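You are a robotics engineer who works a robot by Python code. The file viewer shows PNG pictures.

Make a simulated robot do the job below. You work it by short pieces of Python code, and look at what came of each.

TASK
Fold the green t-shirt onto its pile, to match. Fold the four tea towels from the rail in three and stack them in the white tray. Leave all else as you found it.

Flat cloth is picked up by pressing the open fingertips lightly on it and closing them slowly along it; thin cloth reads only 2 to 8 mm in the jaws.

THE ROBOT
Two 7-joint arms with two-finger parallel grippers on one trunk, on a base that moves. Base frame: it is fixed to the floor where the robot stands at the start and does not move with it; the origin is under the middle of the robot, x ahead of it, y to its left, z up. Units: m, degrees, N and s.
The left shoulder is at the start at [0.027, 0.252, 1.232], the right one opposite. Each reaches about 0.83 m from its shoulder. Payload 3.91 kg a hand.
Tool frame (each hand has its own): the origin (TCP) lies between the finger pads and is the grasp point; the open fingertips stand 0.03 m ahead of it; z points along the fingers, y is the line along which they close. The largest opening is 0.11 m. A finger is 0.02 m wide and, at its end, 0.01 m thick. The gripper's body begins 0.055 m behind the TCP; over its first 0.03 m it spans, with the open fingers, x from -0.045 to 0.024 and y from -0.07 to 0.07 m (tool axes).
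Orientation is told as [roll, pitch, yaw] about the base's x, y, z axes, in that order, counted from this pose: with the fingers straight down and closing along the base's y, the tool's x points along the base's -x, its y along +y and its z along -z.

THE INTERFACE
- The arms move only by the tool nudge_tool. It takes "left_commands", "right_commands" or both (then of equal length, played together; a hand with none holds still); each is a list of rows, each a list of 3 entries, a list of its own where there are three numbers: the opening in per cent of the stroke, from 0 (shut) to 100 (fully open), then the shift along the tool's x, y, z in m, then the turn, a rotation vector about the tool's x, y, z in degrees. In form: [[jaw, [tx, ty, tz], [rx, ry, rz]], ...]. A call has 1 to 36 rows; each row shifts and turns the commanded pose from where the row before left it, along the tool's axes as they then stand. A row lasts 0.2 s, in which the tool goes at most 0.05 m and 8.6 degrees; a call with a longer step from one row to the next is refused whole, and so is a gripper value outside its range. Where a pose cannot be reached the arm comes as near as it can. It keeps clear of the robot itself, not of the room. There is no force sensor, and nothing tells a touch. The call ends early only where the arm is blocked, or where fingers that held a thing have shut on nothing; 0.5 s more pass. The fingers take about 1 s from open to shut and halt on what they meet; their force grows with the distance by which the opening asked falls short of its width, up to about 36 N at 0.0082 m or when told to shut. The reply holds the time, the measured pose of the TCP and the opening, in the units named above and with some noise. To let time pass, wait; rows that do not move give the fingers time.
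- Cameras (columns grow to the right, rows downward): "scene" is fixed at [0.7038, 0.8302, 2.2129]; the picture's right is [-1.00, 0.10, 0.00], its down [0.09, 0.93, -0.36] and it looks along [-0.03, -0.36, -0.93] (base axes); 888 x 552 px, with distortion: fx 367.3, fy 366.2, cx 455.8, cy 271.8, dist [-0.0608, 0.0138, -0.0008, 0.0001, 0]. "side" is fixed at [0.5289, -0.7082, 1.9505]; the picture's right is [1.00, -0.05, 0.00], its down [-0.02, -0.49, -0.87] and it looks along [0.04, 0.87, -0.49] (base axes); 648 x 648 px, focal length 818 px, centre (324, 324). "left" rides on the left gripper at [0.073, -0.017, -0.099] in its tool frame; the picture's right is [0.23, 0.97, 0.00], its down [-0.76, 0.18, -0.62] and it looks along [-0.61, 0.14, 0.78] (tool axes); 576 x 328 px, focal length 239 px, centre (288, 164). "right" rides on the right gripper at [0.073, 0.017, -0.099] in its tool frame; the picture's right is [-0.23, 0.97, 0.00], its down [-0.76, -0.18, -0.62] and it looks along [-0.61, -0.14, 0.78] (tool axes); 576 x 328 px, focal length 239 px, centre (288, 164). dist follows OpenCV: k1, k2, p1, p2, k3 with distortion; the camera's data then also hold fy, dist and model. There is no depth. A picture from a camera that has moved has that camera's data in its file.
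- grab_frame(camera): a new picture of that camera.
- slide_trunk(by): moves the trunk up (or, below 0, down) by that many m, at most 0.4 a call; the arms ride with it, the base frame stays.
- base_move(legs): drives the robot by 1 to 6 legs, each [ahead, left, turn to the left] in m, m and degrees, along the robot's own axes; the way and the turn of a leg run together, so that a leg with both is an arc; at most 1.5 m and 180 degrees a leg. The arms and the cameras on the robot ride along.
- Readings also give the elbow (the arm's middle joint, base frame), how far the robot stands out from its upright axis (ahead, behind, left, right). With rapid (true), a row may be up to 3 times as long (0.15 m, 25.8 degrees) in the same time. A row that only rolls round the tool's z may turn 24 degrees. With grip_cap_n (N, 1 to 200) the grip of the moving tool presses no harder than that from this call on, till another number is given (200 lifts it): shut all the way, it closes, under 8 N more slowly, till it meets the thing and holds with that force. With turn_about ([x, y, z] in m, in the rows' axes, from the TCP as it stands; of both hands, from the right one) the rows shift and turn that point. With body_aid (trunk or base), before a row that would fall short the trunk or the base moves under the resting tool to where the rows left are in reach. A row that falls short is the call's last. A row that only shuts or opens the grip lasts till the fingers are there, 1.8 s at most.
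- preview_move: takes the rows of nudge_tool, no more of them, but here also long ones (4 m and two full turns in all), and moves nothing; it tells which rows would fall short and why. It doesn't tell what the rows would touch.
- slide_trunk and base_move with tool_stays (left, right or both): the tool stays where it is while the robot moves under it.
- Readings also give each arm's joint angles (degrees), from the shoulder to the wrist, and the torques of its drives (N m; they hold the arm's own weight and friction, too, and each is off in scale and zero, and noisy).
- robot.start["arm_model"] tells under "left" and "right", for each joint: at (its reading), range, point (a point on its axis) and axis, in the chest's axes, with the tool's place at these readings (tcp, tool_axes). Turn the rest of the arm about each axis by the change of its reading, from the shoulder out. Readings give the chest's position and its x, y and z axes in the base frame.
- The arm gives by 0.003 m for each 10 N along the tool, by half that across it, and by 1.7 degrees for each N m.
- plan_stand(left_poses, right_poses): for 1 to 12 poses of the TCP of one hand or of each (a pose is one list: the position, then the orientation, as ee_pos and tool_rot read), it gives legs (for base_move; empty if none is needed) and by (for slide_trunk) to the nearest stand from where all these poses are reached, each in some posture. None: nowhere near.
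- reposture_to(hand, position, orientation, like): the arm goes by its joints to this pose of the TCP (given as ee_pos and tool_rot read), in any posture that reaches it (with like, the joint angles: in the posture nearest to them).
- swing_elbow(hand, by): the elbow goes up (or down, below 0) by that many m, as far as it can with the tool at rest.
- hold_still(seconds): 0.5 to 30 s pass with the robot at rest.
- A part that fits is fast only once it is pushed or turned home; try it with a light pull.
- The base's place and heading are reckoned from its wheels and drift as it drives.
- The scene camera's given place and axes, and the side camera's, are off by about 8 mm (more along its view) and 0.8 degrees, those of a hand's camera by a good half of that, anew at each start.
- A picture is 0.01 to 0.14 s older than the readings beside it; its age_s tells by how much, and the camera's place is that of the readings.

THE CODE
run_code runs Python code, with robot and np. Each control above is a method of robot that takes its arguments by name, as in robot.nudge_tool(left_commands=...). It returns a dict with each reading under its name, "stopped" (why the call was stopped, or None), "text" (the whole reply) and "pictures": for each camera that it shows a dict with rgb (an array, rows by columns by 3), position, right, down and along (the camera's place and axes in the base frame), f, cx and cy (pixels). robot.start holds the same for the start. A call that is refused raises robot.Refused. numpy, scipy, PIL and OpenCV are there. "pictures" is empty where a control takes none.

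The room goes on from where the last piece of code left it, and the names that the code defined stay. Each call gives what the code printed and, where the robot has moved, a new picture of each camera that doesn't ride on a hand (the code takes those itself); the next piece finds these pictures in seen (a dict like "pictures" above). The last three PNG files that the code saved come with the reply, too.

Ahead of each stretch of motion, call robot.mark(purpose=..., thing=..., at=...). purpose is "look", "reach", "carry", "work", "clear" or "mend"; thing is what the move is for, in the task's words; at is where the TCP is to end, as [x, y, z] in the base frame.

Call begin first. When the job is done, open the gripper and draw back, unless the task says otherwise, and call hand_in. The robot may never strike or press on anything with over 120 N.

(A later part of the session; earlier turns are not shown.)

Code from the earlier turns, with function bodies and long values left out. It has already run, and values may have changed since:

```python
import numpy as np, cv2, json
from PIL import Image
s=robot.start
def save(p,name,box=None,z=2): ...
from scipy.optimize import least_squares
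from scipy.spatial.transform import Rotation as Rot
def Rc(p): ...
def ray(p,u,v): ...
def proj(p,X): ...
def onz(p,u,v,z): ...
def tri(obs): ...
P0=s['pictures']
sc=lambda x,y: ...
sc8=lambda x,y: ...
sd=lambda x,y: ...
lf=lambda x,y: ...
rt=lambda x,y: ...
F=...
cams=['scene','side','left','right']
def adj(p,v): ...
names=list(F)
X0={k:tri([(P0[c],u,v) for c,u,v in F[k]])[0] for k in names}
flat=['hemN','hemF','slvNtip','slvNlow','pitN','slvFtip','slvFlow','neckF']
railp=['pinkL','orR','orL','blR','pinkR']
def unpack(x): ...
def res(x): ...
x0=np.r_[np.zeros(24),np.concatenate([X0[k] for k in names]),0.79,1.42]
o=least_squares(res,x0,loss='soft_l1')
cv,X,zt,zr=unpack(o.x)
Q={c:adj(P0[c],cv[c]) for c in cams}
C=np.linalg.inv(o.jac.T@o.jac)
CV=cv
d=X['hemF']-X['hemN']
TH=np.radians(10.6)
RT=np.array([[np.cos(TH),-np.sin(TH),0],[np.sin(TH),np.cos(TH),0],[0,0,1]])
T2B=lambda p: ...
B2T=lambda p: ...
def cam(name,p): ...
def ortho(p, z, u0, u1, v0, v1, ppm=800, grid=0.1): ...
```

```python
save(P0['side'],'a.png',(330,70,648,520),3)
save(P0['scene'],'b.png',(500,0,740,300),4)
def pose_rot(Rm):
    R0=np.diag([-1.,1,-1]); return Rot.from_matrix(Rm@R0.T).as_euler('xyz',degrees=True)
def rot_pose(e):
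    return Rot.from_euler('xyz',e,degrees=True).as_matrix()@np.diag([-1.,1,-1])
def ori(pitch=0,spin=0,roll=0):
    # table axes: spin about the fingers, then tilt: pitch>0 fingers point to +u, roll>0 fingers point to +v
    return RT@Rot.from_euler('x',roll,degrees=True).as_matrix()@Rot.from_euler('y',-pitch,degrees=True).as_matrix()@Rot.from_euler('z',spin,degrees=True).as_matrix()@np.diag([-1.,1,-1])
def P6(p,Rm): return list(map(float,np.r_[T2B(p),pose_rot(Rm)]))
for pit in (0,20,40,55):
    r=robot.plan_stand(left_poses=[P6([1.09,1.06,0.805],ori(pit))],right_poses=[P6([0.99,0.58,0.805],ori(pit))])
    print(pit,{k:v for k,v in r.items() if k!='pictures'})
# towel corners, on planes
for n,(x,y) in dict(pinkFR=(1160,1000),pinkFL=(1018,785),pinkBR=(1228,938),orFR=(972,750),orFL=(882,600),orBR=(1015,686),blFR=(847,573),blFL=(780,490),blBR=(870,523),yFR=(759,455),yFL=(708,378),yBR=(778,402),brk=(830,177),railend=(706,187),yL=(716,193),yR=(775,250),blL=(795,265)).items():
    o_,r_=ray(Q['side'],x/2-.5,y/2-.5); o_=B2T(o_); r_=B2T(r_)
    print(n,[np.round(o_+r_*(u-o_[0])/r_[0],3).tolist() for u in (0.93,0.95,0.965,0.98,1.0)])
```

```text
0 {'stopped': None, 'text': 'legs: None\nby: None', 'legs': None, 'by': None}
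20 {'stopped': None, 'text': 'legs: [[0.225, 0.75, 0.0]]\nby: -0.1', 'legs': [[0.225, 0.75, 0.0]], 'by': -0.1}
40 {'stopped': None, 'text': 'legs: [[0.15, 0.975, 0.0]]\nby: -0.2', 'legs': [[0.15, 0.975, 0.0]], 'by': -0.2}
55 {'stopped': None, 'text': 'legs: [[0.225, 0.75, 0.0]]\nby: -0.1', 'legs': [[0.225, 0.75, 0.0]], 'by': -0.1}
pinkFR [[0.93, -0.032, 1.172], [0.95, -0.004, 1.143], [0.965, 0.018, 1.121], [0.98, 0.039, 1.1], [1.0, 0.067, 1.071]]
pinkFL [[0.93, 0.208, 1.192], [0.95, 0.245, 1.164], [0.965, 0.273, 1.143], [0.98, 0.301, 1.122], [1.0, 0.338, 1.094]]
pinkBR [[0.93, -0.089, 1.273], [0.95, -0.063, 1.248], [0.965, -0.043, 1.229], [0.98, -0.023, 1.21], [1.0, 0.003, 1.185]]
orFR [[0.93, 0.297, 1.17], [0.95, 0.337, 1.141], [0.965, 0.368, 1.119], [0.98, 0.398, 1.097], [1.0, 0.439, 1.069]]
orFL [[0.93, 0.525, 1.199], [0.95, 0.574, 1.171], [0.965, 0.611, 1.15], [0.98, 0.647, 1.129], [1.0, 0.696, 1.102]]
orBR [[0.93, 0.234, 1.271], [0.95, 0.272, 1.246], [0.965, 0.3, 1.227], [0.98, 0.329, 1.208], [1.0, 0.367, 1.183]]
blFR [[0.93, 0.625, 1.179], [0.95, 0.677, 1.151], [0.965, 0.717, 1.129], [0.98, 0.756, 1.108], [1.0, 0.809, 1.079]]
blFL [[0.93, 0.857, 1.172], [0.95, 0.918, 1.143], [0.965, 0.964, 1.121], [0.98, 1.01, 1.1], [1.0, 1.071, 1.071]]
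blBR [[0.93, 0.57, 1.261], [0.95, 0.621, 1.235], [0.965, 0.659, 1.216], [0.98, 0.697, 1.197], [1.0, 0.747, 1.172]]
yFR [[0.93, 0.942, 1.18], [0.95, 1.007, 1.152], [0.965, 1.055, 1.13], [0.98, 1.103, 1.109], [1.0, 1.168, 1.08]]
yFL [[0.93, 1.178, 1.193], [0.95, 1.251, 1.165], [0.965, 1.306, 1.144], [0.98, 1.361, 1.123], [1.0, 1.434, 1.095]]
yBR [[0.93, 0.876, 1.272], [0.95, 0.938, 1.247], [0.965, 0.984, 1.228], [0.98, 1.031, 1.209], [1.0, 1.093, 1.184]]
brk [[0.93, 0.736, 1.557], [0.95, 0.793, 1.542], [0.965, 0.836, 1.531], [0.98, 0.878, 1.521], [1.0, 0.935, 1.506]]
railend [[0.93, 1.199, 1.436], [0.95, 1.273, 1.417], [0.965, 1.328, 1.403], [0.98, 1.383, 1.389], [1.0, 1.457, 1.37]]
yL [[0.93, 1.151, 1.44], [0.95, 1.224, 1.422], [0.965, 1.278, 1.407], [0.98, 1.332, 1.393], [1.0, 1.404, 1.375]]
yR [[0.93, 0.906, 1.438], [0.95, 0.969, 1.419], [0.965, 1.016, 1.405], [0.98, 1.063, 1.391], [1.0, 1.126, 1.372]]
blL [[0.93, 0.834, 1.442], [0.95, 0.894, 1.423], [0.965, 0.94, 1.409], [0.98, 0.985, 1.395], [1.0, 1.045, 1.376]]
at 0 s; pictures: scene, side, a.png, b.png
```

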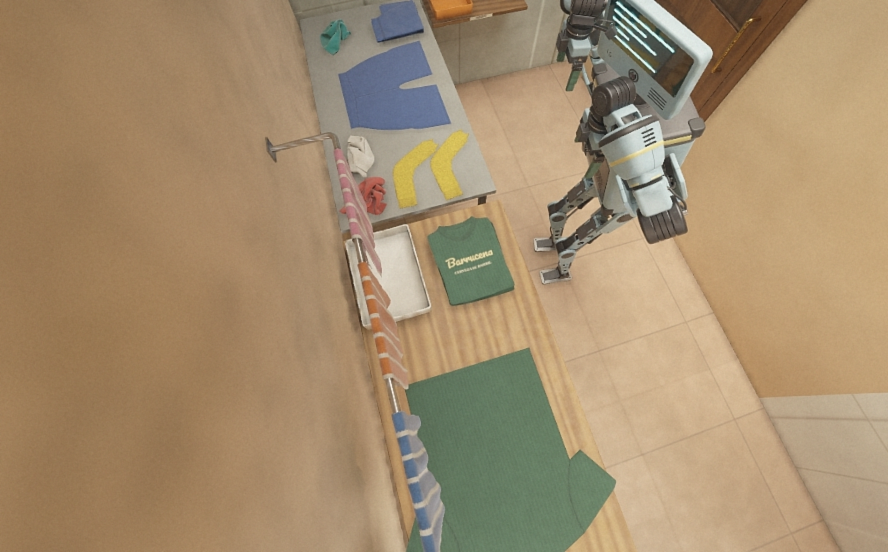

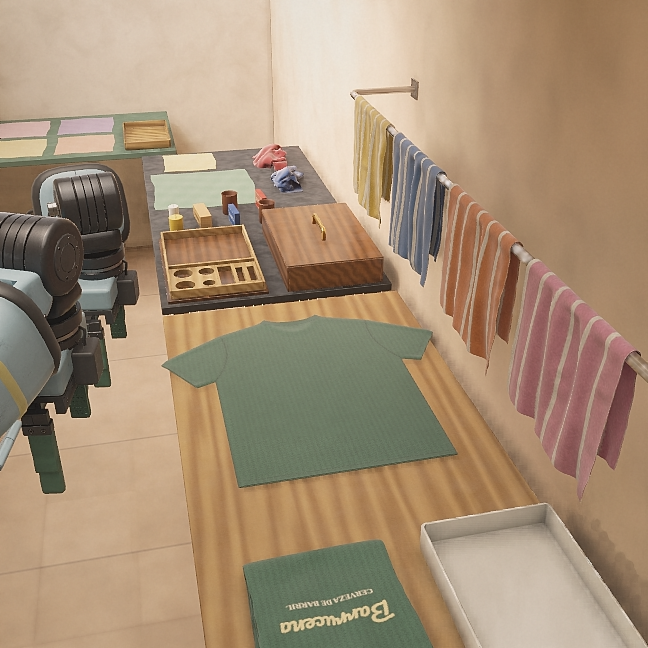

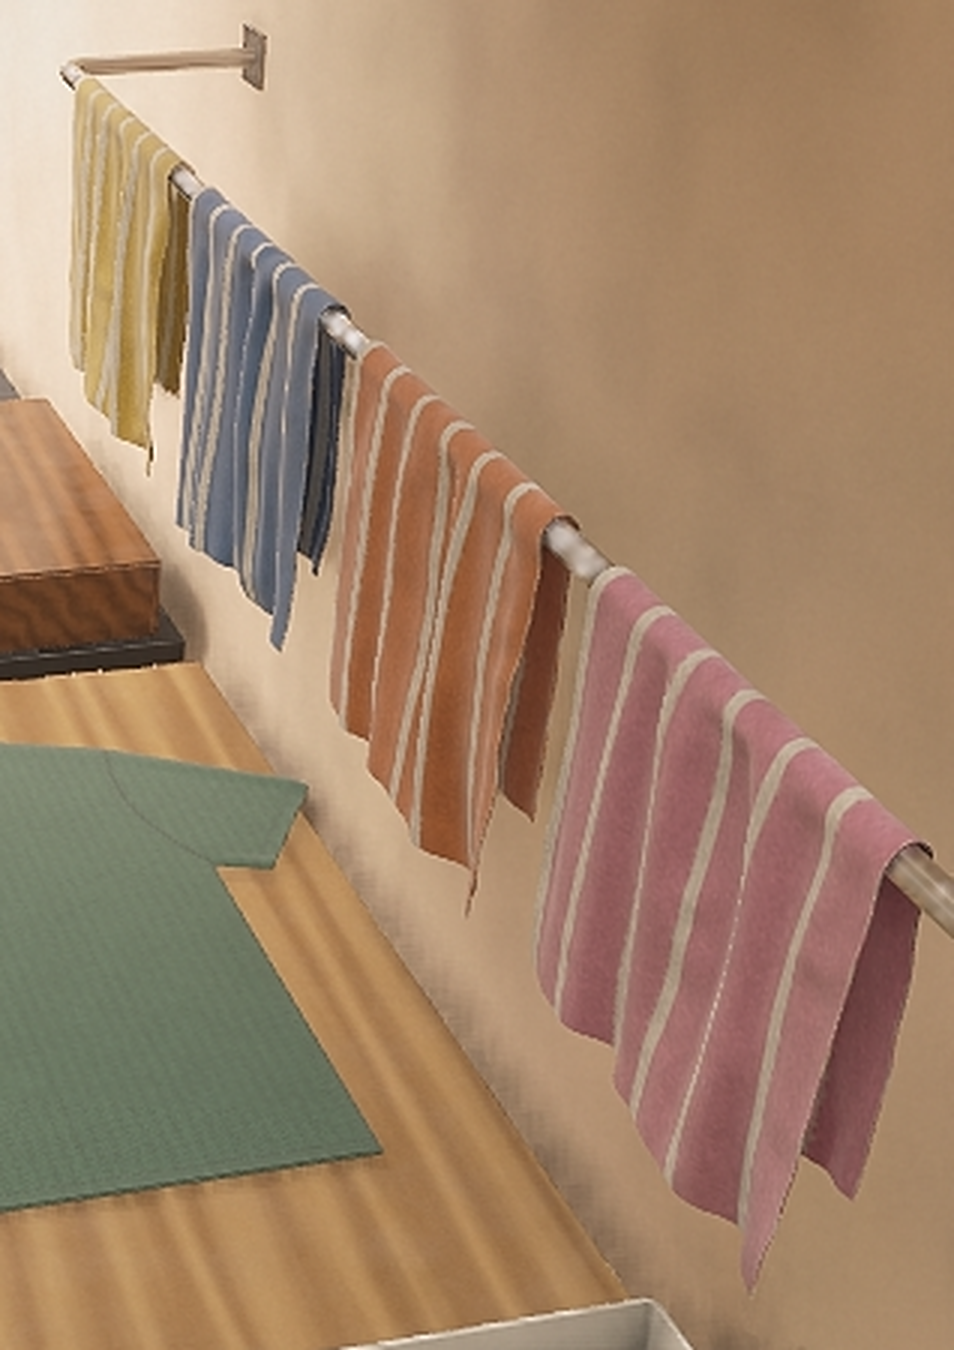

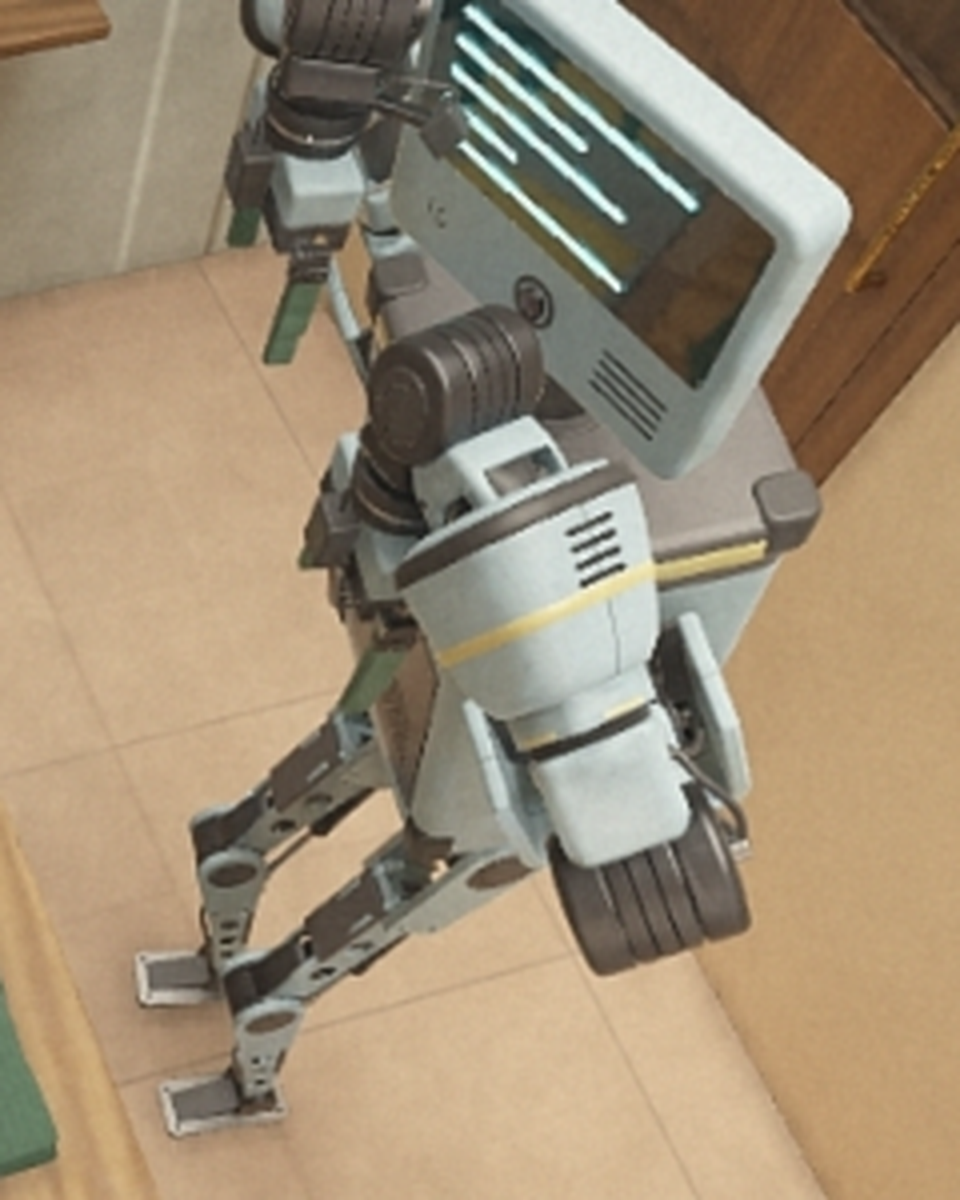

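```python
def ony(p,u,v,y):
    o,r=ray(p,u,v); return o+r*(y-o[1])/r[1]
g=lambda x,y:(500+x/4-.5,y/4-.5)
print('toe',onz(Q['scene'],*g(168,1110),0.02),onz(Q['scene'],*g(140,978),0.02),'heel',onz(Q['scene'],*g(283,1095),0.02))
for n,(x,y),ys in [('knee',(272,1020),(0.1,0.13)),('hip',(495,875),(0.1,0.15)),('torso low front',(415,825),(0.1,0.14,0.17)),('head corner',(835,205),(0.1,0.15)),('head low',(670,470),(0.1,0.15)),('back corner',(790,510),(0.15,0.18))]:
    print(n,[np.round(ony(Q['scene'],*g(x,y),yy),3).tolist() for yy in ys])
AM=s['arm_model']
def fk(h,q,full=False):
    m=AM[h]; R=np.eye(3); t=np.zeros(3); pts=[]; axs=[]
    for i in range(7):
        a=np.array(m['axis'][i]); a=a/np.linalg.norm(a); p=np.array(m['point'][i])
        pts.append(R@p+t); axs.append(R@a)
        Ri=Rot.from_rotvec(a*np.radians(q[i]-m['at'][i])).as_matrix()
        t=R@(p-Ri@p)+t; R=R@Ri
    tcp=R@np.array(m['tcp'])+t; Rt=R@np.array(m['tool_axes']).T
    return (tcp,Rt,np.array(pts),np.array(axs)) if full else (tcp,Rt)
for h in('left','right'):
    print(h,[np.round(a,3) for a in fk(h,[0,0,0,0,0,0,0],True)])
for by in (0,):
    for dx in (0.55,0.6,0.65,0.7,0.75,0.8,0.85):
        for pit in (0,30,50):
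            Rm=RT.T@ori(pit)
            r=robot.plan_stand(left_poses=[list(map(float,np.r_[[dx,0.25,0.805],pose_rot(Rm)]))],right_poses=[list(map(float,np.r_[[dx,-0.25,0.805],pose_rot(Rm)]))])
            print(dx,pit,r['legs'],r['by'])
```

```text
toe [0.08597506 0.11185167 0.02      ] [ 0.08867034 -0.12022247  0.02      ] heel [-0.10225623  0.10659559  0.02      ]
knee [[0.005, 0.1, 0.335], [0.034, 0.13, 0.412]]
hip [[-0.149, 0.1, 0.724], [-0.091, 0.15, 0.825]]
torso low front [[-0.0, 0.1, 0.86], [0.038, 0.14, 0.934], [0.067, 0.17, 0.989]]
head corner [[0.011, 0.1, 1.595], [0.058, 0.15, 1.637]]
head low [[-0.004, 0.1, 1.373], [0.044, 0.15, 1.43]]
back corner [[-0.076, 0.15, 1.38], [-0.042, 0.18, 1.416]]
left [array([ 0.02 ,  0.252, -0.83 ]), array([[-1.,  0.,  0.],
       [-0.,  1.,  0.],
       [ 0.,  0., -1.]]), array([[ 0.02 ,  0.182,  0.   ],
       [ 0.02 ,  0.252,  0.   ],
       [ 0.02 ,  0.252, -0.1  ],
       [ 0.05 ,  0.252, -0.333],
       [ 0.02 ,  0.252, -0.431],
       [ 0.02 ,  0.252, -0.64 ],
       [ 0.02 ,  0.252, -0.695]]), array([[ 0., -1.,  0.],
       [ 1.,  0.,  0.],
       [ 0.,  0.,  1.],
       [-0., -1., -0.],
       [-0., -0.,  1.],
       [-0., -1., -0.],
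       [-0., -0.,  1.]])]
right [array([ 0.02 , -0.252, -0.83 ]), array([[-1.,  0.,  0.],
       [ 0.,  1., -0.],
       [-0., -0., -1.]]), array([[ 0.02 , -0.182,  0.   ],
       [ 0.02 , -0.252,  0.   ],
       [ 0.02 , -0.252, -0.1  ],
       [ 0.05 , -0.252, -0.333],
       [ 0.02 , -0.252, -0.431],
       [ 0.02 , -0.252, -0.64 ],
       [ 0.02 , -0.252, -0.695]]), array([[ 0., -1.,  0.],
       [-1.,  0., -0.],
       [ 0., -0., -1.],
       [-0., -1.,  0.],
       [ 0., -0., -1.],
       [-0., -1.,  0.],
       [ 0., -0., -1.]])]
0.55 0 [] -0.1
0.55 30 [] 0.0
0.55 50 [] 0.0
0.6 0 [[0.075, 0.0, 0.0]] -0.1
0.6 30 [] -0.1
0.6 50 [] -0.1
0.65 0 [[0.075, 0.0, 0.0]] -0.2
0.65 30 [] -0.1
0.65 50 [] -0.1
0.7 0 [[0.15, -0.075, 0.0]] -0.1
0.7 30 [[0.075, 0.0, 0.0]] -0.1
0.7 50 [] -0.2
0.75 0 [[0.15, -0.075, 0.0]] -0.3
0.75 30 [[0.075, 0.0, 0.0]] -0.2
0.75 50 [[0.075, 0.0, 0.0]] -0.1
0.8 0 [[0.15, -0.075, 0.0]] -0.3
0.8 30 [[0.15, -0.075, 0.0]] -0.1
0.8 50 [[0.075, 0.0, 0.0]] -0.2
0.85 0 [[0.45, -0.45, 0.0], [0.0, 0.0, 15.0]] -0.1
0.85 30 [[0.15, -0.075, 0.0]] -0.3
0.85 50 [[0.15, -0.075, 0.0]] -0.2
at 0 s; pictures: scene, side
```

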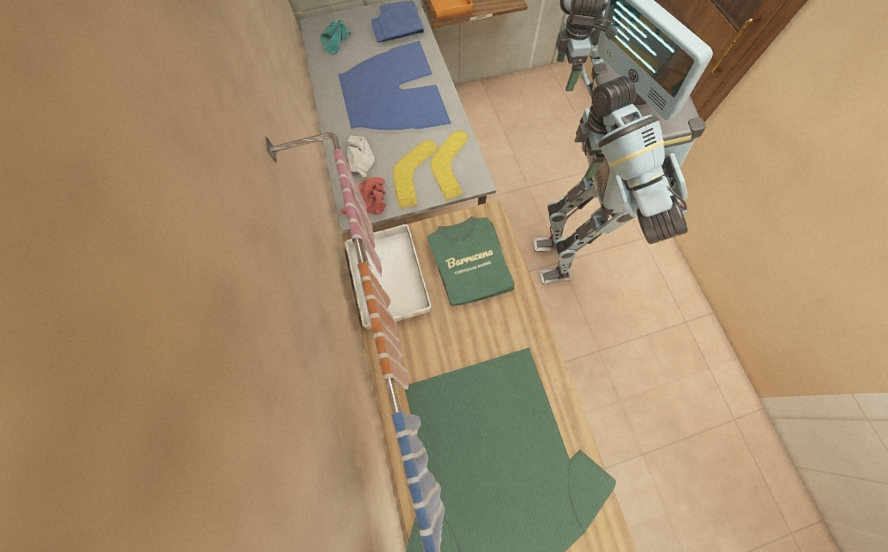

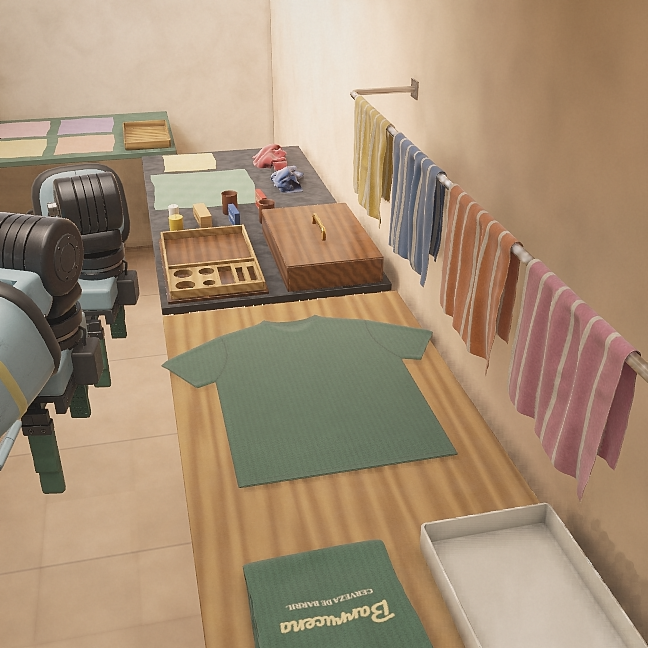

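```python
for px in [(680,243),(765,400),(835,548),(560,66),(462,84)]:
    print(px,np.round(B2T(onz(Q['scene'],*px,0)),3))
print('wall brackets', np.round(B2T(onz(Q['side'],414.5,88,1.40)),3), np.round(B2T(onz(Q['scene'],271,149,1.40)),3))
for px in [(1230,78),(1290,80),(545,38),(605,40)]:
    print('table feet',np.round(B2T(onz(Q['left'],px[0]/2.5,px[1]/2.5,0.02)),3))
LIM=np.array(AM['left']['range'])
def rodr(a,t):
    K=np.array([[0,-a[2],a[1]],[a[2],0,-a[0]],[-a[1],a[0],0]]); return np.eye(3)+np.sin(t)*K+(1-np.cos(t))*K@K
Z0={h:fk(h,[0]*7,True) for h in('left','right')}
Z0={h:(np.round(v[0],3),np.round(v[1]),np.round(v[2],3),np.round(v[3])) for h,v in Z0.items()}
def fk2(h,q):
    tcp0,R0,P,A=Z0[h]; R=np.eye(3);t=np.zeros(3);pts=np.zeros((7,3));axs=np.zeros((7,3))
    for i in range(7):
        pts[i]=R@P[i]+t; axs[i]=R@A[i]
        Ri=rodr(A[i],np.radians(q[i])); t=R@(P[i]-Ri@P[i])+t; R=R@Ri
    return R@tcp0+t,R@R0,pts,axs
def ik(h,p,Rm,q0,it=80,qref=None):
    q=np.array(q0,float)
    for k in range(it):
        t,R,pts,axs=fk2(h,q)
        e=np.r_[p-t,0.2*Rot.from_matrix(Rm@R.T).as_rotvec()]
        J=np.r_[np.cross(axs,t-pts).T,0.2*axs.T]
        if np.linalg.norm(e)<2e-4 and (qref is None or k>25): break
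        free=np.ones(7)
        for _ in range(3):
            Jf=J*free; Ji=Jf.T@np.linalg.inv(Jf@Jf.T+1e-4*np.eye(6)); dq=Ji@e
            if qref is not None and k<it-10: dq+=(np.diag(free)-Ji@Jf)@np.radians(qref-q)*0.2
            bad=((q<=LIM[:,0]+2.01)&(dq<0))|((q>=LIM[:,1]-2.01)&(dq>0))
            if not bad.any(): break
            free[bad]=0
        dq=np.degrees(dq); m=np.abs(dq).max()
        if m>15: dq*=15/m
        q=np.clip(q+dq,LIM[:,0]+2,LIM[:,1]-2)
    t,R,pts,axs=fk2(h,q)
    return q,np.linalg.norm(p-t),np.degrees(np.linalg.norm(Rot.from_matrix(Rm@R.T).as_rotvec())),pts
def chest_at(u,v,head=0,dz=0,pitch=14.1,dx=0.008):
    Rz=Rot.from_euler('z',np.degrees(TH)+head,degrees=True).as_matrix()
    return T2B([u,v,1.2367+dz])+Rz@[dx,0,0],Rz@Rot.from_euler('y',pitch,degrees=True).as_matrix()
def ikT(h,p,Rm,ch,q0=None,qref=None):
    c,Rch=ch
    if q0 is None: q0=[30,30,-20,80,0,-30,0]
    q,e,er,pts=ik(h,Rch.T@(T2B(p)-c),Rch.T@Rm,q0,qref=qref)
    return np.round(q),round(e,4),round(er,1),np.round(B2T(Rch@pts[3]+c),2)
ch=chest_at(0.12,0.82)
for h,p,pit in [('left',[0.44,1.06,0.805],0),('left',[0.44,1.06,0.805],20),('left',[0.81,1.06,0.82],30),('left',[0.81,1.06,0.82],0),('right',[0.53,0.58,0.805],0),('right',[0.72,0.58,0.805],0)]:
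    print(h,p,pit,ikT(h,p,ori(pit),ch))
```

```text
(680, 243) [-0.894  0.133  0.   ]
(765, 400) [-0.898  1.196  0.   ]
(835, 548) [-0.85   1.964  0.   ]
(560, 66) [-0.745 -1.613  0.   ]
(462, 84) [ 0.1   -1.645  0.   ]
wall brackets [1.146 1.351 1.4  ] [ 1.142 -0.093  1.4  ]
table feet [0.448 1.306 0.02 ]
table feet [0.445 1.441 0.02 ]
table feet [ 0.446 -0.191  0.02 ]
table feet [ 0.443 -0.064  0.02 ]
left [0.44, 1.06, 0.805] 0 (array([  12.,   18.,  -15.,  119.,   18., -111.,   23.]), np.float64(0.0), np.float64(0.0), array([0.16, 1.17, 0.91]))
left [0.44, 1.06, 0.805] 20 (array([ -0.,  19., -14., 128.,   7., -89.,  23.]), np.float64(0.0), np.float64(0.0), array([0.1 , 1.17, 0.92]))
left [0.81, 1.06, 0.82] 30 (array([ 62.,   6., -19.,  42.,  13., -58.,  10.]), np.float64(0.0001), np.float64(0.0), array([0.41, 1.1 , 1.03]))
left [0.81, 1.06, 0.82] 0 (array([ 77.,   2., -24.,  19.,  20., -77.,   5.]), np.float64(0.0483), np.float64(3.7), array([0.46, 1.07, 1.1 ]))
right [0.53, 0.58, 0.805] 0 (array([  26.,   15.,  -16.,  102.,   19., -109.,   20.]), np.float64(0.0), np.float64(0.0), array([0.24, 0.49, 0.92]))
right [0.72, 0.58, 0.805] 0 (array([ 63.,   6., -21.,  42.,  19., -88.,   9.]), np.float64(0.0), np.float64(0.0), array([0.42, 0.54, 1.03]))
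at 0 s; pictures: none, as the robot has not moved
```

```python
from scipy.spatial.transform import Slerp
from scipy.interpolate import PchipInterpolator, CubicSpline
ch=chest_at(0.19,0.825)
for h,p,pit in [('left',[0.44,1.06,0.805],15),('left',[0.44,1.06,0.805],25),('left',[0.44,1.06,0.93],25),('left',[0.47,1.06,0.93],35),('left',[0.5,1.06,0.94],20),('left',[0.62,1.06,0.98],15),('left',[0.81,1.06,0.82],10),('right',[0.53,0.59,0.805],20),('right',[0.53,0.59,0.93],25),('right',[0.62,0.59,0.9],10),('right',[0.72,0.58,0.815],-10)]:
    print(h,p,pit,ikT(h,p,ori(pit),ch))
# told base frame -> true world: rotation about z by CORR[2] (deg) and shift CORR[:2]
CORR=np.zeros(3)
def Rz(a): return Rot.from_euler('z',a,degrees=True).as_matrix()
def told2T(p): return B2T(Rz(CORR[2])@np.asarray(p,float)+[CORR[0],CORR[1],0])
def T2told(p): return Rz(-CORR[2])@(T2B(p)-[CORR[0],CORR[1],0])
def Rtold2W(R): return Rz(CORR[2])@R
def RW2told(R): return Rz(-CORR[2])@R
LAST=dict(s); CMD={}; JAW={'left':100.,'right':100.}
def sync(r=None,hands=('left','right')):
    r=r or LAST
    for h in hands: CMD[h]=(np.array(r[h+'_ee_pos'],float),rot_pose(r[h+'_tool_rot']))
def note(r,show=True):
    global LAST
    LAST=dict(LAST); LAST.update({k:v for k,v in r.items() if k!='pictures'})
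    if show: status(r)
    return r
def status(r=None):
    r=r or LAST
    if r.get('stopped'): print('STOPPED',r['stopped'])
    for h in('left','right'):
        p=np.array(LAST[h+'_ee_pos']); 
        print(h[0],'T',np.round(told2T(p),4),'err',np.round((p-CMD[h][0])*1000,1) if h in CMD else '','w',LAST[h+'_gripper_width'],'q',np.round(LAST[h+'_joint angles']).astype(int).tolist(),'elb',np.round(told2T(LAST[h+'_elbow']),2))
    b=LAST['robot x, y, heading']; print('base T',np.round(told2T([b[0],b[1],0])[:2],3),'head',round(b[2]+CORR[2]-np.degrees(TH),1),'chest',np.round(told2T(LAST['chest position']),3),'pitch',round(np.degrees(np.arcsin(-LAST['chest axes'][0][2])),1),'t',LAST['clock'])
sync(s)
def mark(purpose,thing,pT): robot.mark(purpose=purpose,thing=thing,at=[round(float(x),3) for x in T2told(pT)])
def leg_to(u,v,head=0):
    b=LAST['robot x, y, heading']; t=T2told([u,v,0]); d=Rz(-b[2])@(t-[b[0],b[1],0])
    a=head+np.degrees(TH)-CORR[2]-b[2]; th=np.radians(a)
    V=np.eye(2) if abs(th)<1e-4 else np.array([[np.sin(th),-(1-np.cos(th))],[1-np.cos(th),np.sin(th)]])/th
    x=np.linalg.solve(V,d[:2]); return [round(float(x[0]),4),round(float(x[1]),4),round(float(a),2)]
print(leg_to(0.19,0.825))
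```

```text
left [0.44, 1.06, 0.805] 15 (array([-10.,  20., -15., 135.,   6., -92.,  24.]), np.float64(0.0001), np.float64(0.0), array([0.11, 1.18, 0.93]))
left [0.44, 1.06, 0.805] 25 (array([-17.,  19., -14., 137.,  -1., -78.,  24.]), np.float64(0.0), np.float64(0.0), array([0.08, 1.18, 0.95]))
left [0.44, 1.06, 0.93] 25 (array([  13.,   30.,  -24.,  142.,   19., -113.,   41.]), np.float64(0.0555), np.float64(9.9), array([0.24, 1.24, 0.94]))
left [0.47, 1.06, 0.93] 35 (array([  1.,  18., -17., 142.,  -1., -97.,  24.]), np.float64(0.0558), np.float64(5.4), array([0.17, 1.17, 0.91]))
left [0.5, 1.06, 0.94] 20 (array([  22.,   36.,  -25.,  142.,   30., -113.,   47.]), np.float64(0.0139), np.float64(2.8), array([0.28, 1.26, 0.96]))
left [0.62, 1.06, 0.98] 15 (array([  48.,   37.,  -33.,  123.,   45., -112.,   48.]), np.float64(0.0001), np.float64(0.0), array([0.39, 1.26, 1.02]))
left [0.81, 1.06, 0.82] 10 (array([ 59.,   7., -20.,  51.,  17., -83.,  11.]), np.float64(0.0001), np.float64(0.0), array([0.47, 1.11, 1.02]))
right [0.53, 0.59, 0.805] 20 (array([  3.,  18., -15., 125.,   7., -90.,  22.]), np.float64(0.0), np.float64(0.0), array([0.19, 0.48, 0.91]))
right [0.53, 0.59, 0.93] 25 (array([  12.,   20.,  -14.,  142.,   12., -110.,   25.]), np.float64(0.0), np.float64(0.0), array([0.24, 0.47, 0.92]))
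right [0.62, 0.59, 0.9] 10 (array([  34.,   23.,  -22.,  115.,   28., -113.,   31.]), np.float64(0.0), np.float64(0.0), array([0.35, 0.45, 0.95]))
right [0.72, 0.58, 0.815] -10 (array([  54.,   10.,  -20.,   61.,   22., -106.,   12.]), np.float64(0.0001), np.float64(0.0), array([0.45, 0.53, 1.  ]))
[0.1107, 0.8415, 10.8]
at 0 s; pictures: none, as the robot has not moved
```

```python
for ub in (0.10,0.12,0.14,0.16):
    ch=chest_at(ub,0.81); print('base',ub)
    for h,p,pit in [('left',[0.44,1.06,0.90],22),('left',[0.44,1.06,0.805],20),('left',[0.47,1.06,0.89],22),('left',[0.53,1.06,0.95],22),('left',[0.62,1.06,0.97],22),('left',[0.81,1.06,0.82],22),('right',[0.53,0.59,0.90],22),('right',[0.72,0.58,0.815],0)]:
        q,e,er,el=ikT(h,p,ori(pit),ch); print('  ',h,p,pit,q.astype(int),e,er)
```

```text
base 0.1
   left [0.44, 1.06, 0.9] 22 [  10   22  -12  138   14 -106   25] 0.0001 0.0
   left [0.44, 1.06, 0.805] 20 [  3  20 -13 125  10 -89  22] 0.0 0.0
   left [0.47, 1.06, 0.89] 22 [  14   21  -13  132   14 -104   24] 0.0 0.0
   left [0.53, 1.06, 0.95] 22 [  30   20  -13  125   20 -113   24] 0.0 0.0
   left [0.62, 1.06, 0.97] 22 [  44   17  -15  107   20 -109   20] 0.0 0.0
   left [0.81, 1.06, 0.82] 22 [ 80   1 -27   6  24 -49   2] 0.0118 0.7
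   right [0.53, 0.59, 0.9] 22 [  25   15  -16  121   11 -106   22] 0.0001 0.0
   right [0.72, 0.58, 0.815] 0 [ 70   3 -21  29  19 -83   7] 0.0 0.0
base 0.12
   left [0.44, 1.06, 0.9] 22 [   6   22  -11  141   14 -106   25] 0.0 0.0
   left [0.44, 1.06, 0.805] 20 [ -1  21 -13 128   9 -89  23] 0.0 0.0
   left [0.47, 1.06, 0.89] 22 [  10   22  -12  135   14 -104   24] 0.0 0.0
   left [0.53, 1.06, 0.95] 22 [  28   24  -15  129   22 -113   28] 0.0 0.0
   left [0.62, 1.06, 0.97] 22 [  42   18  -15  111   20 -111   21] 0.0 0.0
   left [0.81, 1.06, 0.82] 22 [ 70   4 -20  27  17 -59   6] 0.0 0.0
   right [0.53, 0.59, 0.9] 22 [  22   15  -16  125   11 -107   23] 0.0 0.0
   right [0.72, 0.58, 0.815] 0 [ 63   5 -20  44  19 -90  10] 0.0001 0.0
base 0.14
   left [0.44, 1.06, 0.9] 22 [   4   23  -11  142   13 -106   26] 0.0093 1.4
   left [0.44, 1.06, 0.805] 20 [ -5  21 -13 130   8 -88  23] 0.0 0.0
   left [0.47, 1.06, 0.89] 22 [   7   22  -12  138   13 -104   25] 0.0 0.0
   left [0.53, 1.06, 0.95] 22 [  26   27  -16  133   24 -113   32] 0.0 0.0
   left [0.62, 1.06, 0.97] 22 [  39   19  -14  116   20 -113   22] 0.0 0.0
   left [0.81, 1.06, 0.82] 22 [ 63   7 -20  43  16 -67   9] 0.0 0.0
   right [0.53, 0.59, 0.9] 22 [  19   16  -16  129   10 -107   23] 0.0 0.0
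   right [0.72, 0.58, 0.815] 0 [ 58   7 -20  54  19 -94  12] 0.0 0.0
base 0.16
   left [0.44, 1.06, 0.9] 22 [   2   23  -11  142   13 -106   26] 0.0218 3.2
   left [0.44, 1.06, 0.805] 20 [ -8  22 -13 133   7 -87  23] 0.0 0.0
   left [0.47, 1.06, 0.89] 22 [   3   23  -11  142   12 -103   25] 0.0001 0.0
   left [0.53, 1.06, 0.95] 22 [  23   29  -16  137   25 -113   35] 0.0 0.0
   left [0.62, 1.06, 0.97] 22 [  38   23  -16  120   24 -113   27] 0.0 0.0
   left [0.81, 1.06, 0.82] 22 [ 57   9 -20  53  16 -71  10] 0.0001 0.0
   right [0.53, 0.59, 0.9] 22 [  16   16  -16  132   10 -108   24] 0.0 0.0
   right [0.72, 0.58, 0.815] 0 [ 53   8 -20  62  19 -98  13] 0.0 0.0
at 0 s; pictures: none, as the robot has not moved
```

```python
mark('reach','green t-shirt',[0.42,1.04,1.40])
lg=leg_to(0.13,0.81); print(lg)
r=note(robot.base_move(legs=[lg]),False); sync(r); status(r); print(r['text']); print(r['pictures'].keys())
H1={h:robot.grab_frame(camera=h) for h in('left','right')}
print(H1['left'].keys())
H1={h:H1[h]['pictures'][h] for h in H1}
save(H1['left'],'a.png',None,2.5); save(H1['right'],'b.png',None,2.5)
```

```text
[0.0523, 0.8208, 10.8]
l T [0.4188 1.0448 1.3994] err [0. 0. 0.] w 0.1099 q [159, 46, -91, 103, -41, 115, -111] elb [0.31 1.29 1.44]
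r T [0.4198 0.7874 1.4526] err [0. 0. 0.] w 0.1099 q [156, 12, -82, 77, -40, 114, -100] elb [0.35 0.53 1.5 ]
base T [0.126 0.82 ] head -0.4 chest [0.134 0.82  1.237] pitch 14.2 t 8.7
clock: 8.7
left_ee_pos: [0.2195, 1.104, 1.3994]
left_tool_rot: [-0.3, 0.1, 10.3]
left_gripper_width: 0.1099
left_joint angles: [158.9, 46.0, -91.4, 103.2, -40.7, 115.1, -111.2]
left_joint torques: [10.91, -4.52, 3.26, -3.68, -0.1, 0.08, 0.0]
left_elbow: [0.063, 1.323, 1.4369]
right_ee_pos: [0.2678, 0.8512, 1.4526]
right_tool_rot: [0.0, -0.1, 10.4]
right_gripper_width: 0.1099
right_joint angles: [156.2, 12.1, -82.4, 77.2, -40.3, 114.2, -100.3]
right_joint torques: [12.01, 3.33, 3.6, -4.6, 0.05, 0.0, -0.05]
right_elbow: [0.2489, 0.5812, 1.4959]
trunk travel left (down, up): [-0.485, 0.03]
robot x, y, heading: [-0.027, 0.8292, 10.2]
stands out: [0.34, 0.28, 0.54, 0.36]
chest position: [-0.0191, 0.8306, 1.2366]
chest axes: [[0.9547, 0.1685, -0.2454], [-0.1737, 0.9848, 0.0002], [0.2417, 0.0425, 0.9694]]
dict_keys([])
dict_keys(['stopped', 'text', 'taken', 'pictures'])
at 9 s; pictures: scene, side, a.png, b.png
```

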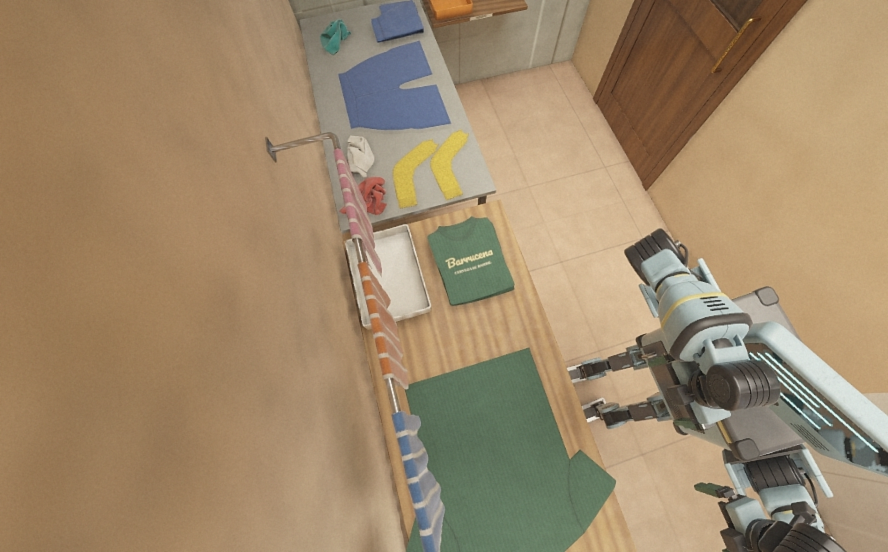

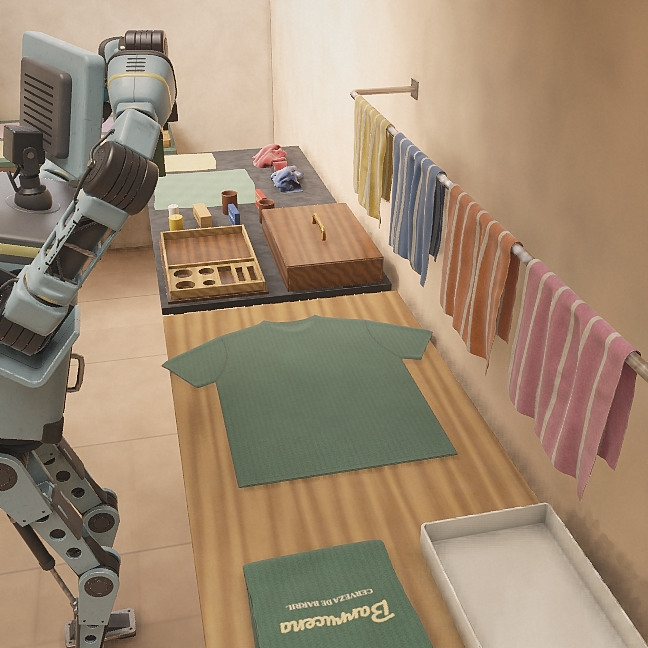

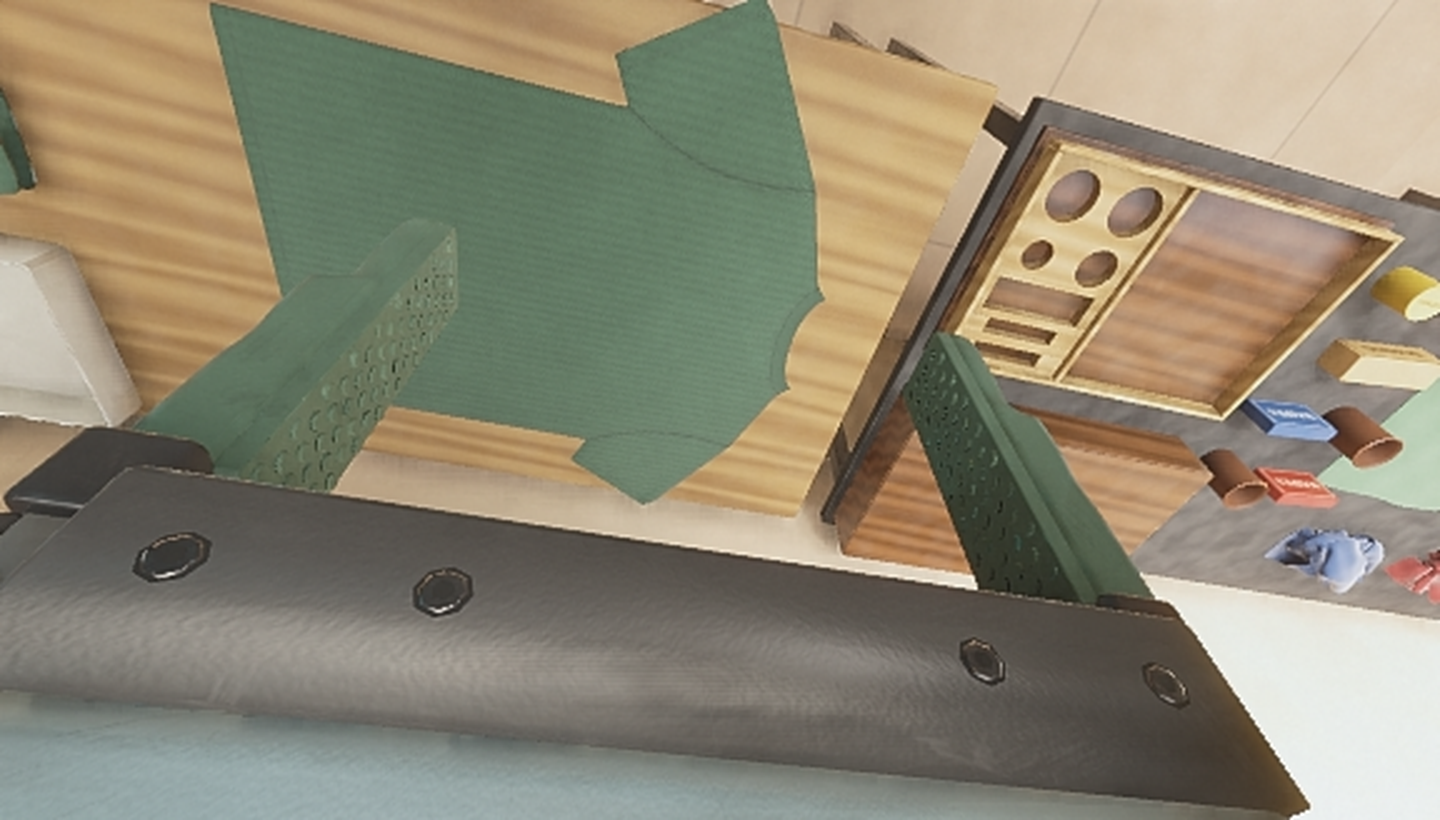

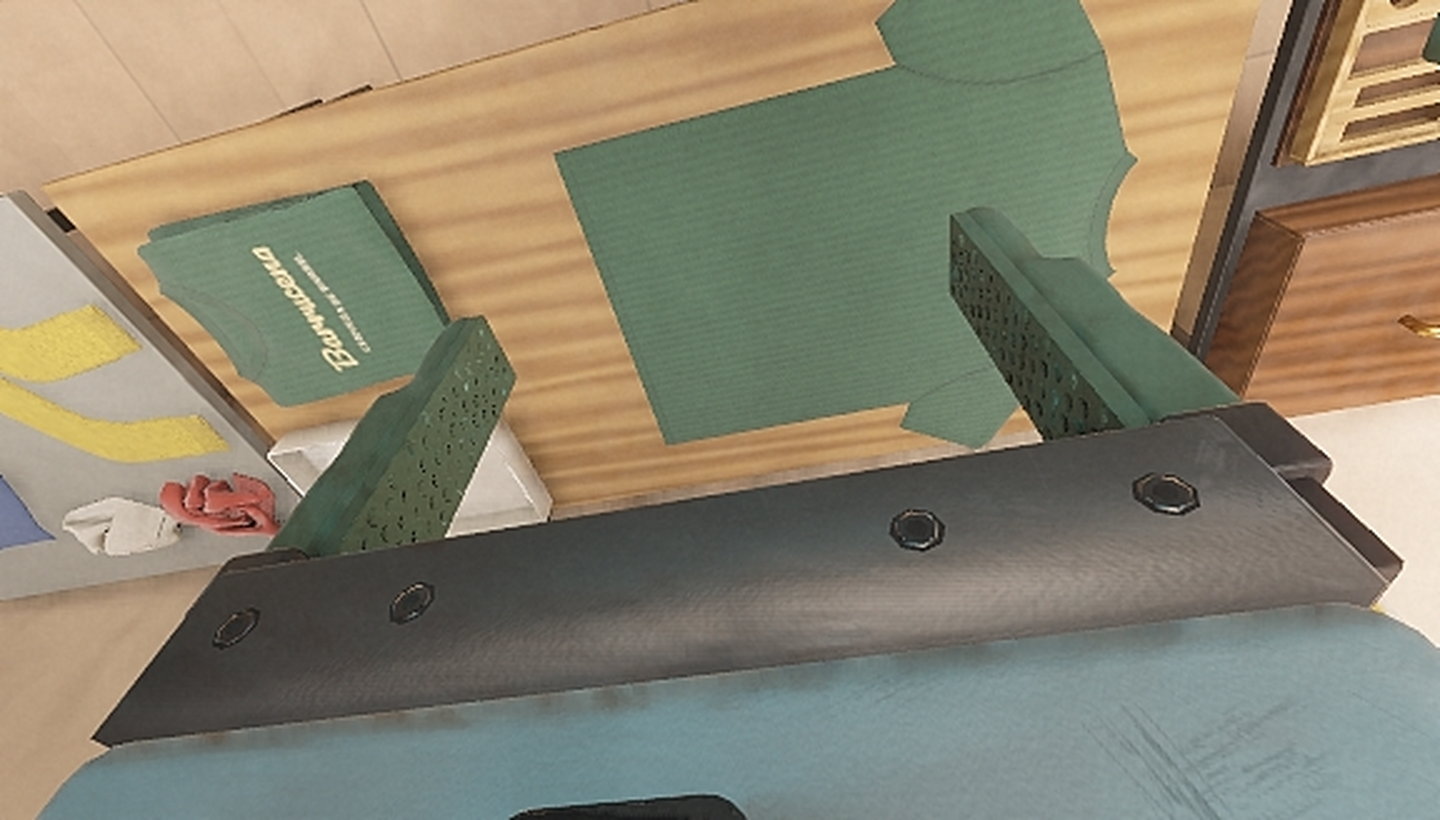

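```python
def drift(p,c):
    q=dict(p); R=Rz(c[2]); q['position']=R@np.array(p['position'])+[c[0],c[1],0]
    for k in('right','down','along'): q[k]=R@np.array(p[k])
    return q
VIEWS={c:(c,P0[c],0) for c in cams}
VIEWS['l1']=('left',H1['left'],1); VIEWS['r1']=('right',H1['right'],1)
hv=lambda n:(lambda x,y:(n,x/2.5-.5,y/2.5-.5))
l1,r1=hv('l1'),hv('r1')
F['hemN']+=[l1(210,3),r1(555,154)]; F['hemF']+=[r1(667,445)]
F['slvNlow']+=[l1(615,55),r1(875,22)]; F['pitN']+=[l1(627,106),r1(895,65)]
F['slvFtip']+=[l1(646,505),r1(981,450)]; F['slvFlow']+=[l1(572,459),r1(901,427)]
F['neckF']+=[l1(790,388),r1(1116,274)]; F['neckN']=[sd(526,641),l1(825,298),r1(1138,160)]
F['pitF']=[sd(807,716),l1(584,438),r1(910,403)]
F['tabNR']+=[r1(44,186)]; F['tabNL']=[sd(325,631),l1(997,87)]; F['tabFL']=[sd(792,582),l1(797,517)]
F['pileNL']+=[r1(354,186)]; F['pileneckN']+=[r1(137,247)]; F['pileneckF']+=[r1(239,376)]
F['pileshF']=[sc8(222,372),lf(581,386),rt(905,348),r1(281,407)]
F['trayNR']+=[r1(267,455)]; F['greyNL']+=[r1(22,190)]
flat+=['neckN','pitF']; tabp=['tabNR','tabNL','tabFL']
def BA(nst):
    names=list(F); n=len(names)
    def unp(x):
        return {c:x[6*i:6*i+6] for i,c in enumerate(cams)},[np.zeros(3)]+list(x[24:24+3*nst].reshape(-1,3)),dict(zip(names,x[24+3*nst:-2].reshape(-1,3))),x[-2],x[-1]
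    def res(x):
        cv,dr,X,zt,zr=unp(x); Qv={k:drift(adj(p,cv[c]),dr[i]) for k,(c,p,i) in VIEWS.items()}; r=[]
        for k in names:
            w=1/0.7 if k in flat+tabp else 1/1.8
            for c,u,v in F[k]: r+=list((proj(Qv[c],X[k])[0]-[u,v])*w)
        for k in flat: r.append((X[k][2]-zt-0.004)/0.002)
        for k in tabp: r.append((X[k][2]-zt)/0.002)
        for k in railp: r.append((X[k][2]-zr)/0.003)
        for c in cams:
            sp,sr=(0.007,0.6) if c in('scene','side') else (0.004,0.4)
            r+=list(cv[c][:3]/np.array([sp,sp,sp*1.5]))+list(cv[c][3:]/sr)
        for d in dr[1:]: r+=list(d/[0.012,0.012,0.7])
        return np.array(r)
    Qv={k:adj(p,CV[c]) for k,(c,p,i) in VIEWS.items()}
    x0=np.r_[np.concatenate([CV[c] for c in cams]),np.zeros(3*nst),np.concatenate([tri([(Qv[c],u,v) for c,u,v in F[k]])[0] for k in names]),0.78,1.41]
    o=least_squares(res,x0,loss='soft_l1',x_scale='jac'); cv,dr,X,zt,zr=unp(o.x)
    C=np.linalg.inv(o.jac.T@o.jac); print('zt',zt,'+-',np.sqrt(C[-2,-2]),'zr',zr,'cost',o.cost,'drift',dr)
    Qv={k:drift(adj(p,cv[c]),dr[i]) for k,(c,p,i) in VIEWS.items()}
    for k in names: print(k,np.round(B2T(X[k]),3),np.round(max(np.abs(proj(Qv[c],X[k])[0]-[u,v]).max() for c,u,v in F[k]),1))
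    return cv,dr,X,zt,zr
cv,dr,X,zt,zr=BA(1)
for c in cams: print(c,np.round(cv[c],4))
```

```text
zt 0.7778828171369107 +- 0.007907604930403074 zr 1.4087738216224683 cost 31.36975284118043 drift [array([0., 0., 0.]), array([0.00524619, 0.00577584, 0.39434547])]
hemN [0.517 0.555 0.782] 0.6
hemF [1.011 0.555 0.781] 0.6
slvNtip [0.385 1.082 0.781] 0.3
slvNlow [0.468 0.952 0.783] 0.7
pitN [0.514 0.971 0.782] 0.8
slvFtip [1.145 1.089 0.782] 0.5
slvFlow [1.062 0.954 0.782] 0.5
neckF [0.843 1.26  0.781] 0.4
tabNR [ 0.406 -0.104  0.777] 0.5
pileNL [0.49  0.308 0.806] 1.8
pileFL [0.761 0.31  0.811] 0.6
pileneckN [ 0.548 -0.044  0.821] 17.0
pileneckF [ 0.708 -0.041  0.804] 0.6
trayNL [0.838 0.305 0.838] 1.7
trayNR [ 0.838 -0.071  0.837] 1.0
trayFL [1.099 0.306 0.836] 1.0
greyNL [ 0.409 -0.158  0.762] 1.4
pinkL [0.963 0.249 1.409] 0.3
orR [0.964 0.315 1.408] 0.3
orL [0.965 0.587 1.409] 0.2
blR [0.963 0.662 1.408] 0.9
pinkR [ 0.967 -0.03   1.41 ] 0.8
neckN [0.687 1.26  0.782] 0.1
pitF [1.018 0.97  0.782] 1.0
tabNL [0.405 1.357 0.779] 0.9
tabFL [1.122 1.36  0.777] 0.3
pileshF [ 0.767 -0.004  0.816] 0.9
scene [ 0.0035  0.0036  0.0073 -0.7086 -0.115   0.5936]
side [-0.0008  0.0017  0.0008 -0.395  -0.1854 -0.0659]
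left [ 0.0013 -0.0012 -0.0012 -0.6555  0.3146  0.1998]
right [-0.001   0.0098  0.0007 -0.1484 -0.1792 -0.0346]
at 9 s; pictures: none, as the robot has not moved
```

```python
F['pileneckN']=F['pileneckN'][:-1]+[r1(160,291)]
cv,dr,X,zt,zr=BA(1); CV=cv; CORR=dr[1].copy(); ZT=zt
def chest_now():
    return Rz(CORR[2])@np.array(LAST['chest position'])+[CORR[0],CORR[1],0],Rz(CORR[2])@np.array(LAST['chest axes']).T
def repost(h,pT,Rm,like=None,purpose='reach',thing='green t-shirt'):
    q,e,er,el=ikT(h,pT,Rm,chest_now(),q0=like); print(h,q,e,er,el)
    mark(purpose,thing,pT)
    r=robot.reposture_to(hand=h,position=list(map(float,T2told(pT))),orientation=list(map(float,pose_rot(RW2told(Rm)))),like=list(map(float,q)))
    note(r,False); sync(r,[h]); status(r); return r
r=repost('right',[0.515,0.59,0.89],ori(15))
r=repost('left',[0.44,1.055,0.885],ori(20))
def shot(h):
    p=robot.grab_frame(camera=h)['pictures'][h]
    return drift(adj(p,CV[h]),CORR) if h in('left','right') else adj(p,CV[h])
H2={h:shot(h) for h in('left','right')}
save(H2['left'],'a.png',None,2.5); save(H2['right'],'b.png',None,2.5)
```

```text
zt 0.7778995825395981 +- 0.007904394661165102 zr 1.4085592698508482 cost 19.80586416639776 drift [array([0., 0., 0.]), array([0.00474096, 0.00580781, 0.37413879])]
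hemN [0.517 0.555 0.782] 0.6
hemF [1.011 0.555 0.781] 0.5
slvNtip [0.385 1.082 0.781] 0.3
slvNlow [0.468 0.952 0.783] 0.7
pitN [0.514 0.971 0.782] 0.8
slvFtip [1.145 1.089 0.782] 0.5
slvFlow [1.062 0.954 0.782] 0.5
neckF [0.843 1.26  0.781] 0.5
tabNR [ 0.406 -0.104  0.777] 0.4
pileNL [0.49  0.308 0.806] 1.8
pileFL [0.761 0.31  0.811] 0.5
pileneckN [ 0.558 -0.047  0.803] 0.8
pileneckF [ 0.707 -0.041  0.804] 0.6
trayNL [0.838 0.305 0.838] 1.6
trayNR [ 0.838 -0.071  0.837] 1.0
trayFL [1.099 0.306 0.835] 1.0
greyNL [ 0.408 -0.158  0.762] 1.5
pinkL [0.963 0.249 1.409] 0.3
orR [0.964 0.315 1.408] 0.3
orL [0.965 0.588 1.408] 0.2
blR [0.963 0.662 1.408] 0.9
pinkR [ 0.967 -0.029  1.409] 0.7
neckN [0.686 1.26  0.782] 0.1
pitF [1.017 0.97  0.782] 1.0
tabNL [0.404 1.357 0.779] 0.8
tabFL [1.121 1.36  0.777] 0.3
pileshF [ 0.767 -0.004  0.816] 1.0
right [  22.   18.  -15.  125.   16. -112.   23.] 0.0 0.0 [0.22 0.48 0.92]
l T [0.4175 1.0525 1.3994] err [-0.3  0.1  0. ] w 0.1099 q [159, 46, -91, 103, -41, 115, -111] elb [0.3  1.3  1.44]
r T [0.5149 0.5897 0.8898] err [0. 0. 0.] w 0.1099 q [22, 18, -15, 125, 16, -112, 23] elb [0.22 0.48 0.92]
base T [0.126 0.826] head -0.0 chest [0.134 0.826 1.237] pitch 14.2 t 15.3
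left [   5.   19.  -15.  140.    9. -107.   25.] 0.0 0.0 [0.14 1.18 0.91]
l T [0.4402 1.055  0.8849] err [0. 0. 0.] w 0.1099 q [6, 20, -15, 140, 10, -106, 26] elb [0.14 1.18 0.91]
r T [0.515  0.59   0.8898] err [0.1 0.3 0. ] w 0.1099 q [22, 18, -15, 125, 16, -112, 24] elb [0.22 0.48 0.92]
base T [0.126 0.826] head -0.0 chest [0.135 0.826 1.236] pitch 14.3 t 22.6
at 23 s; pictures: scene, side, a.png, b.png
```

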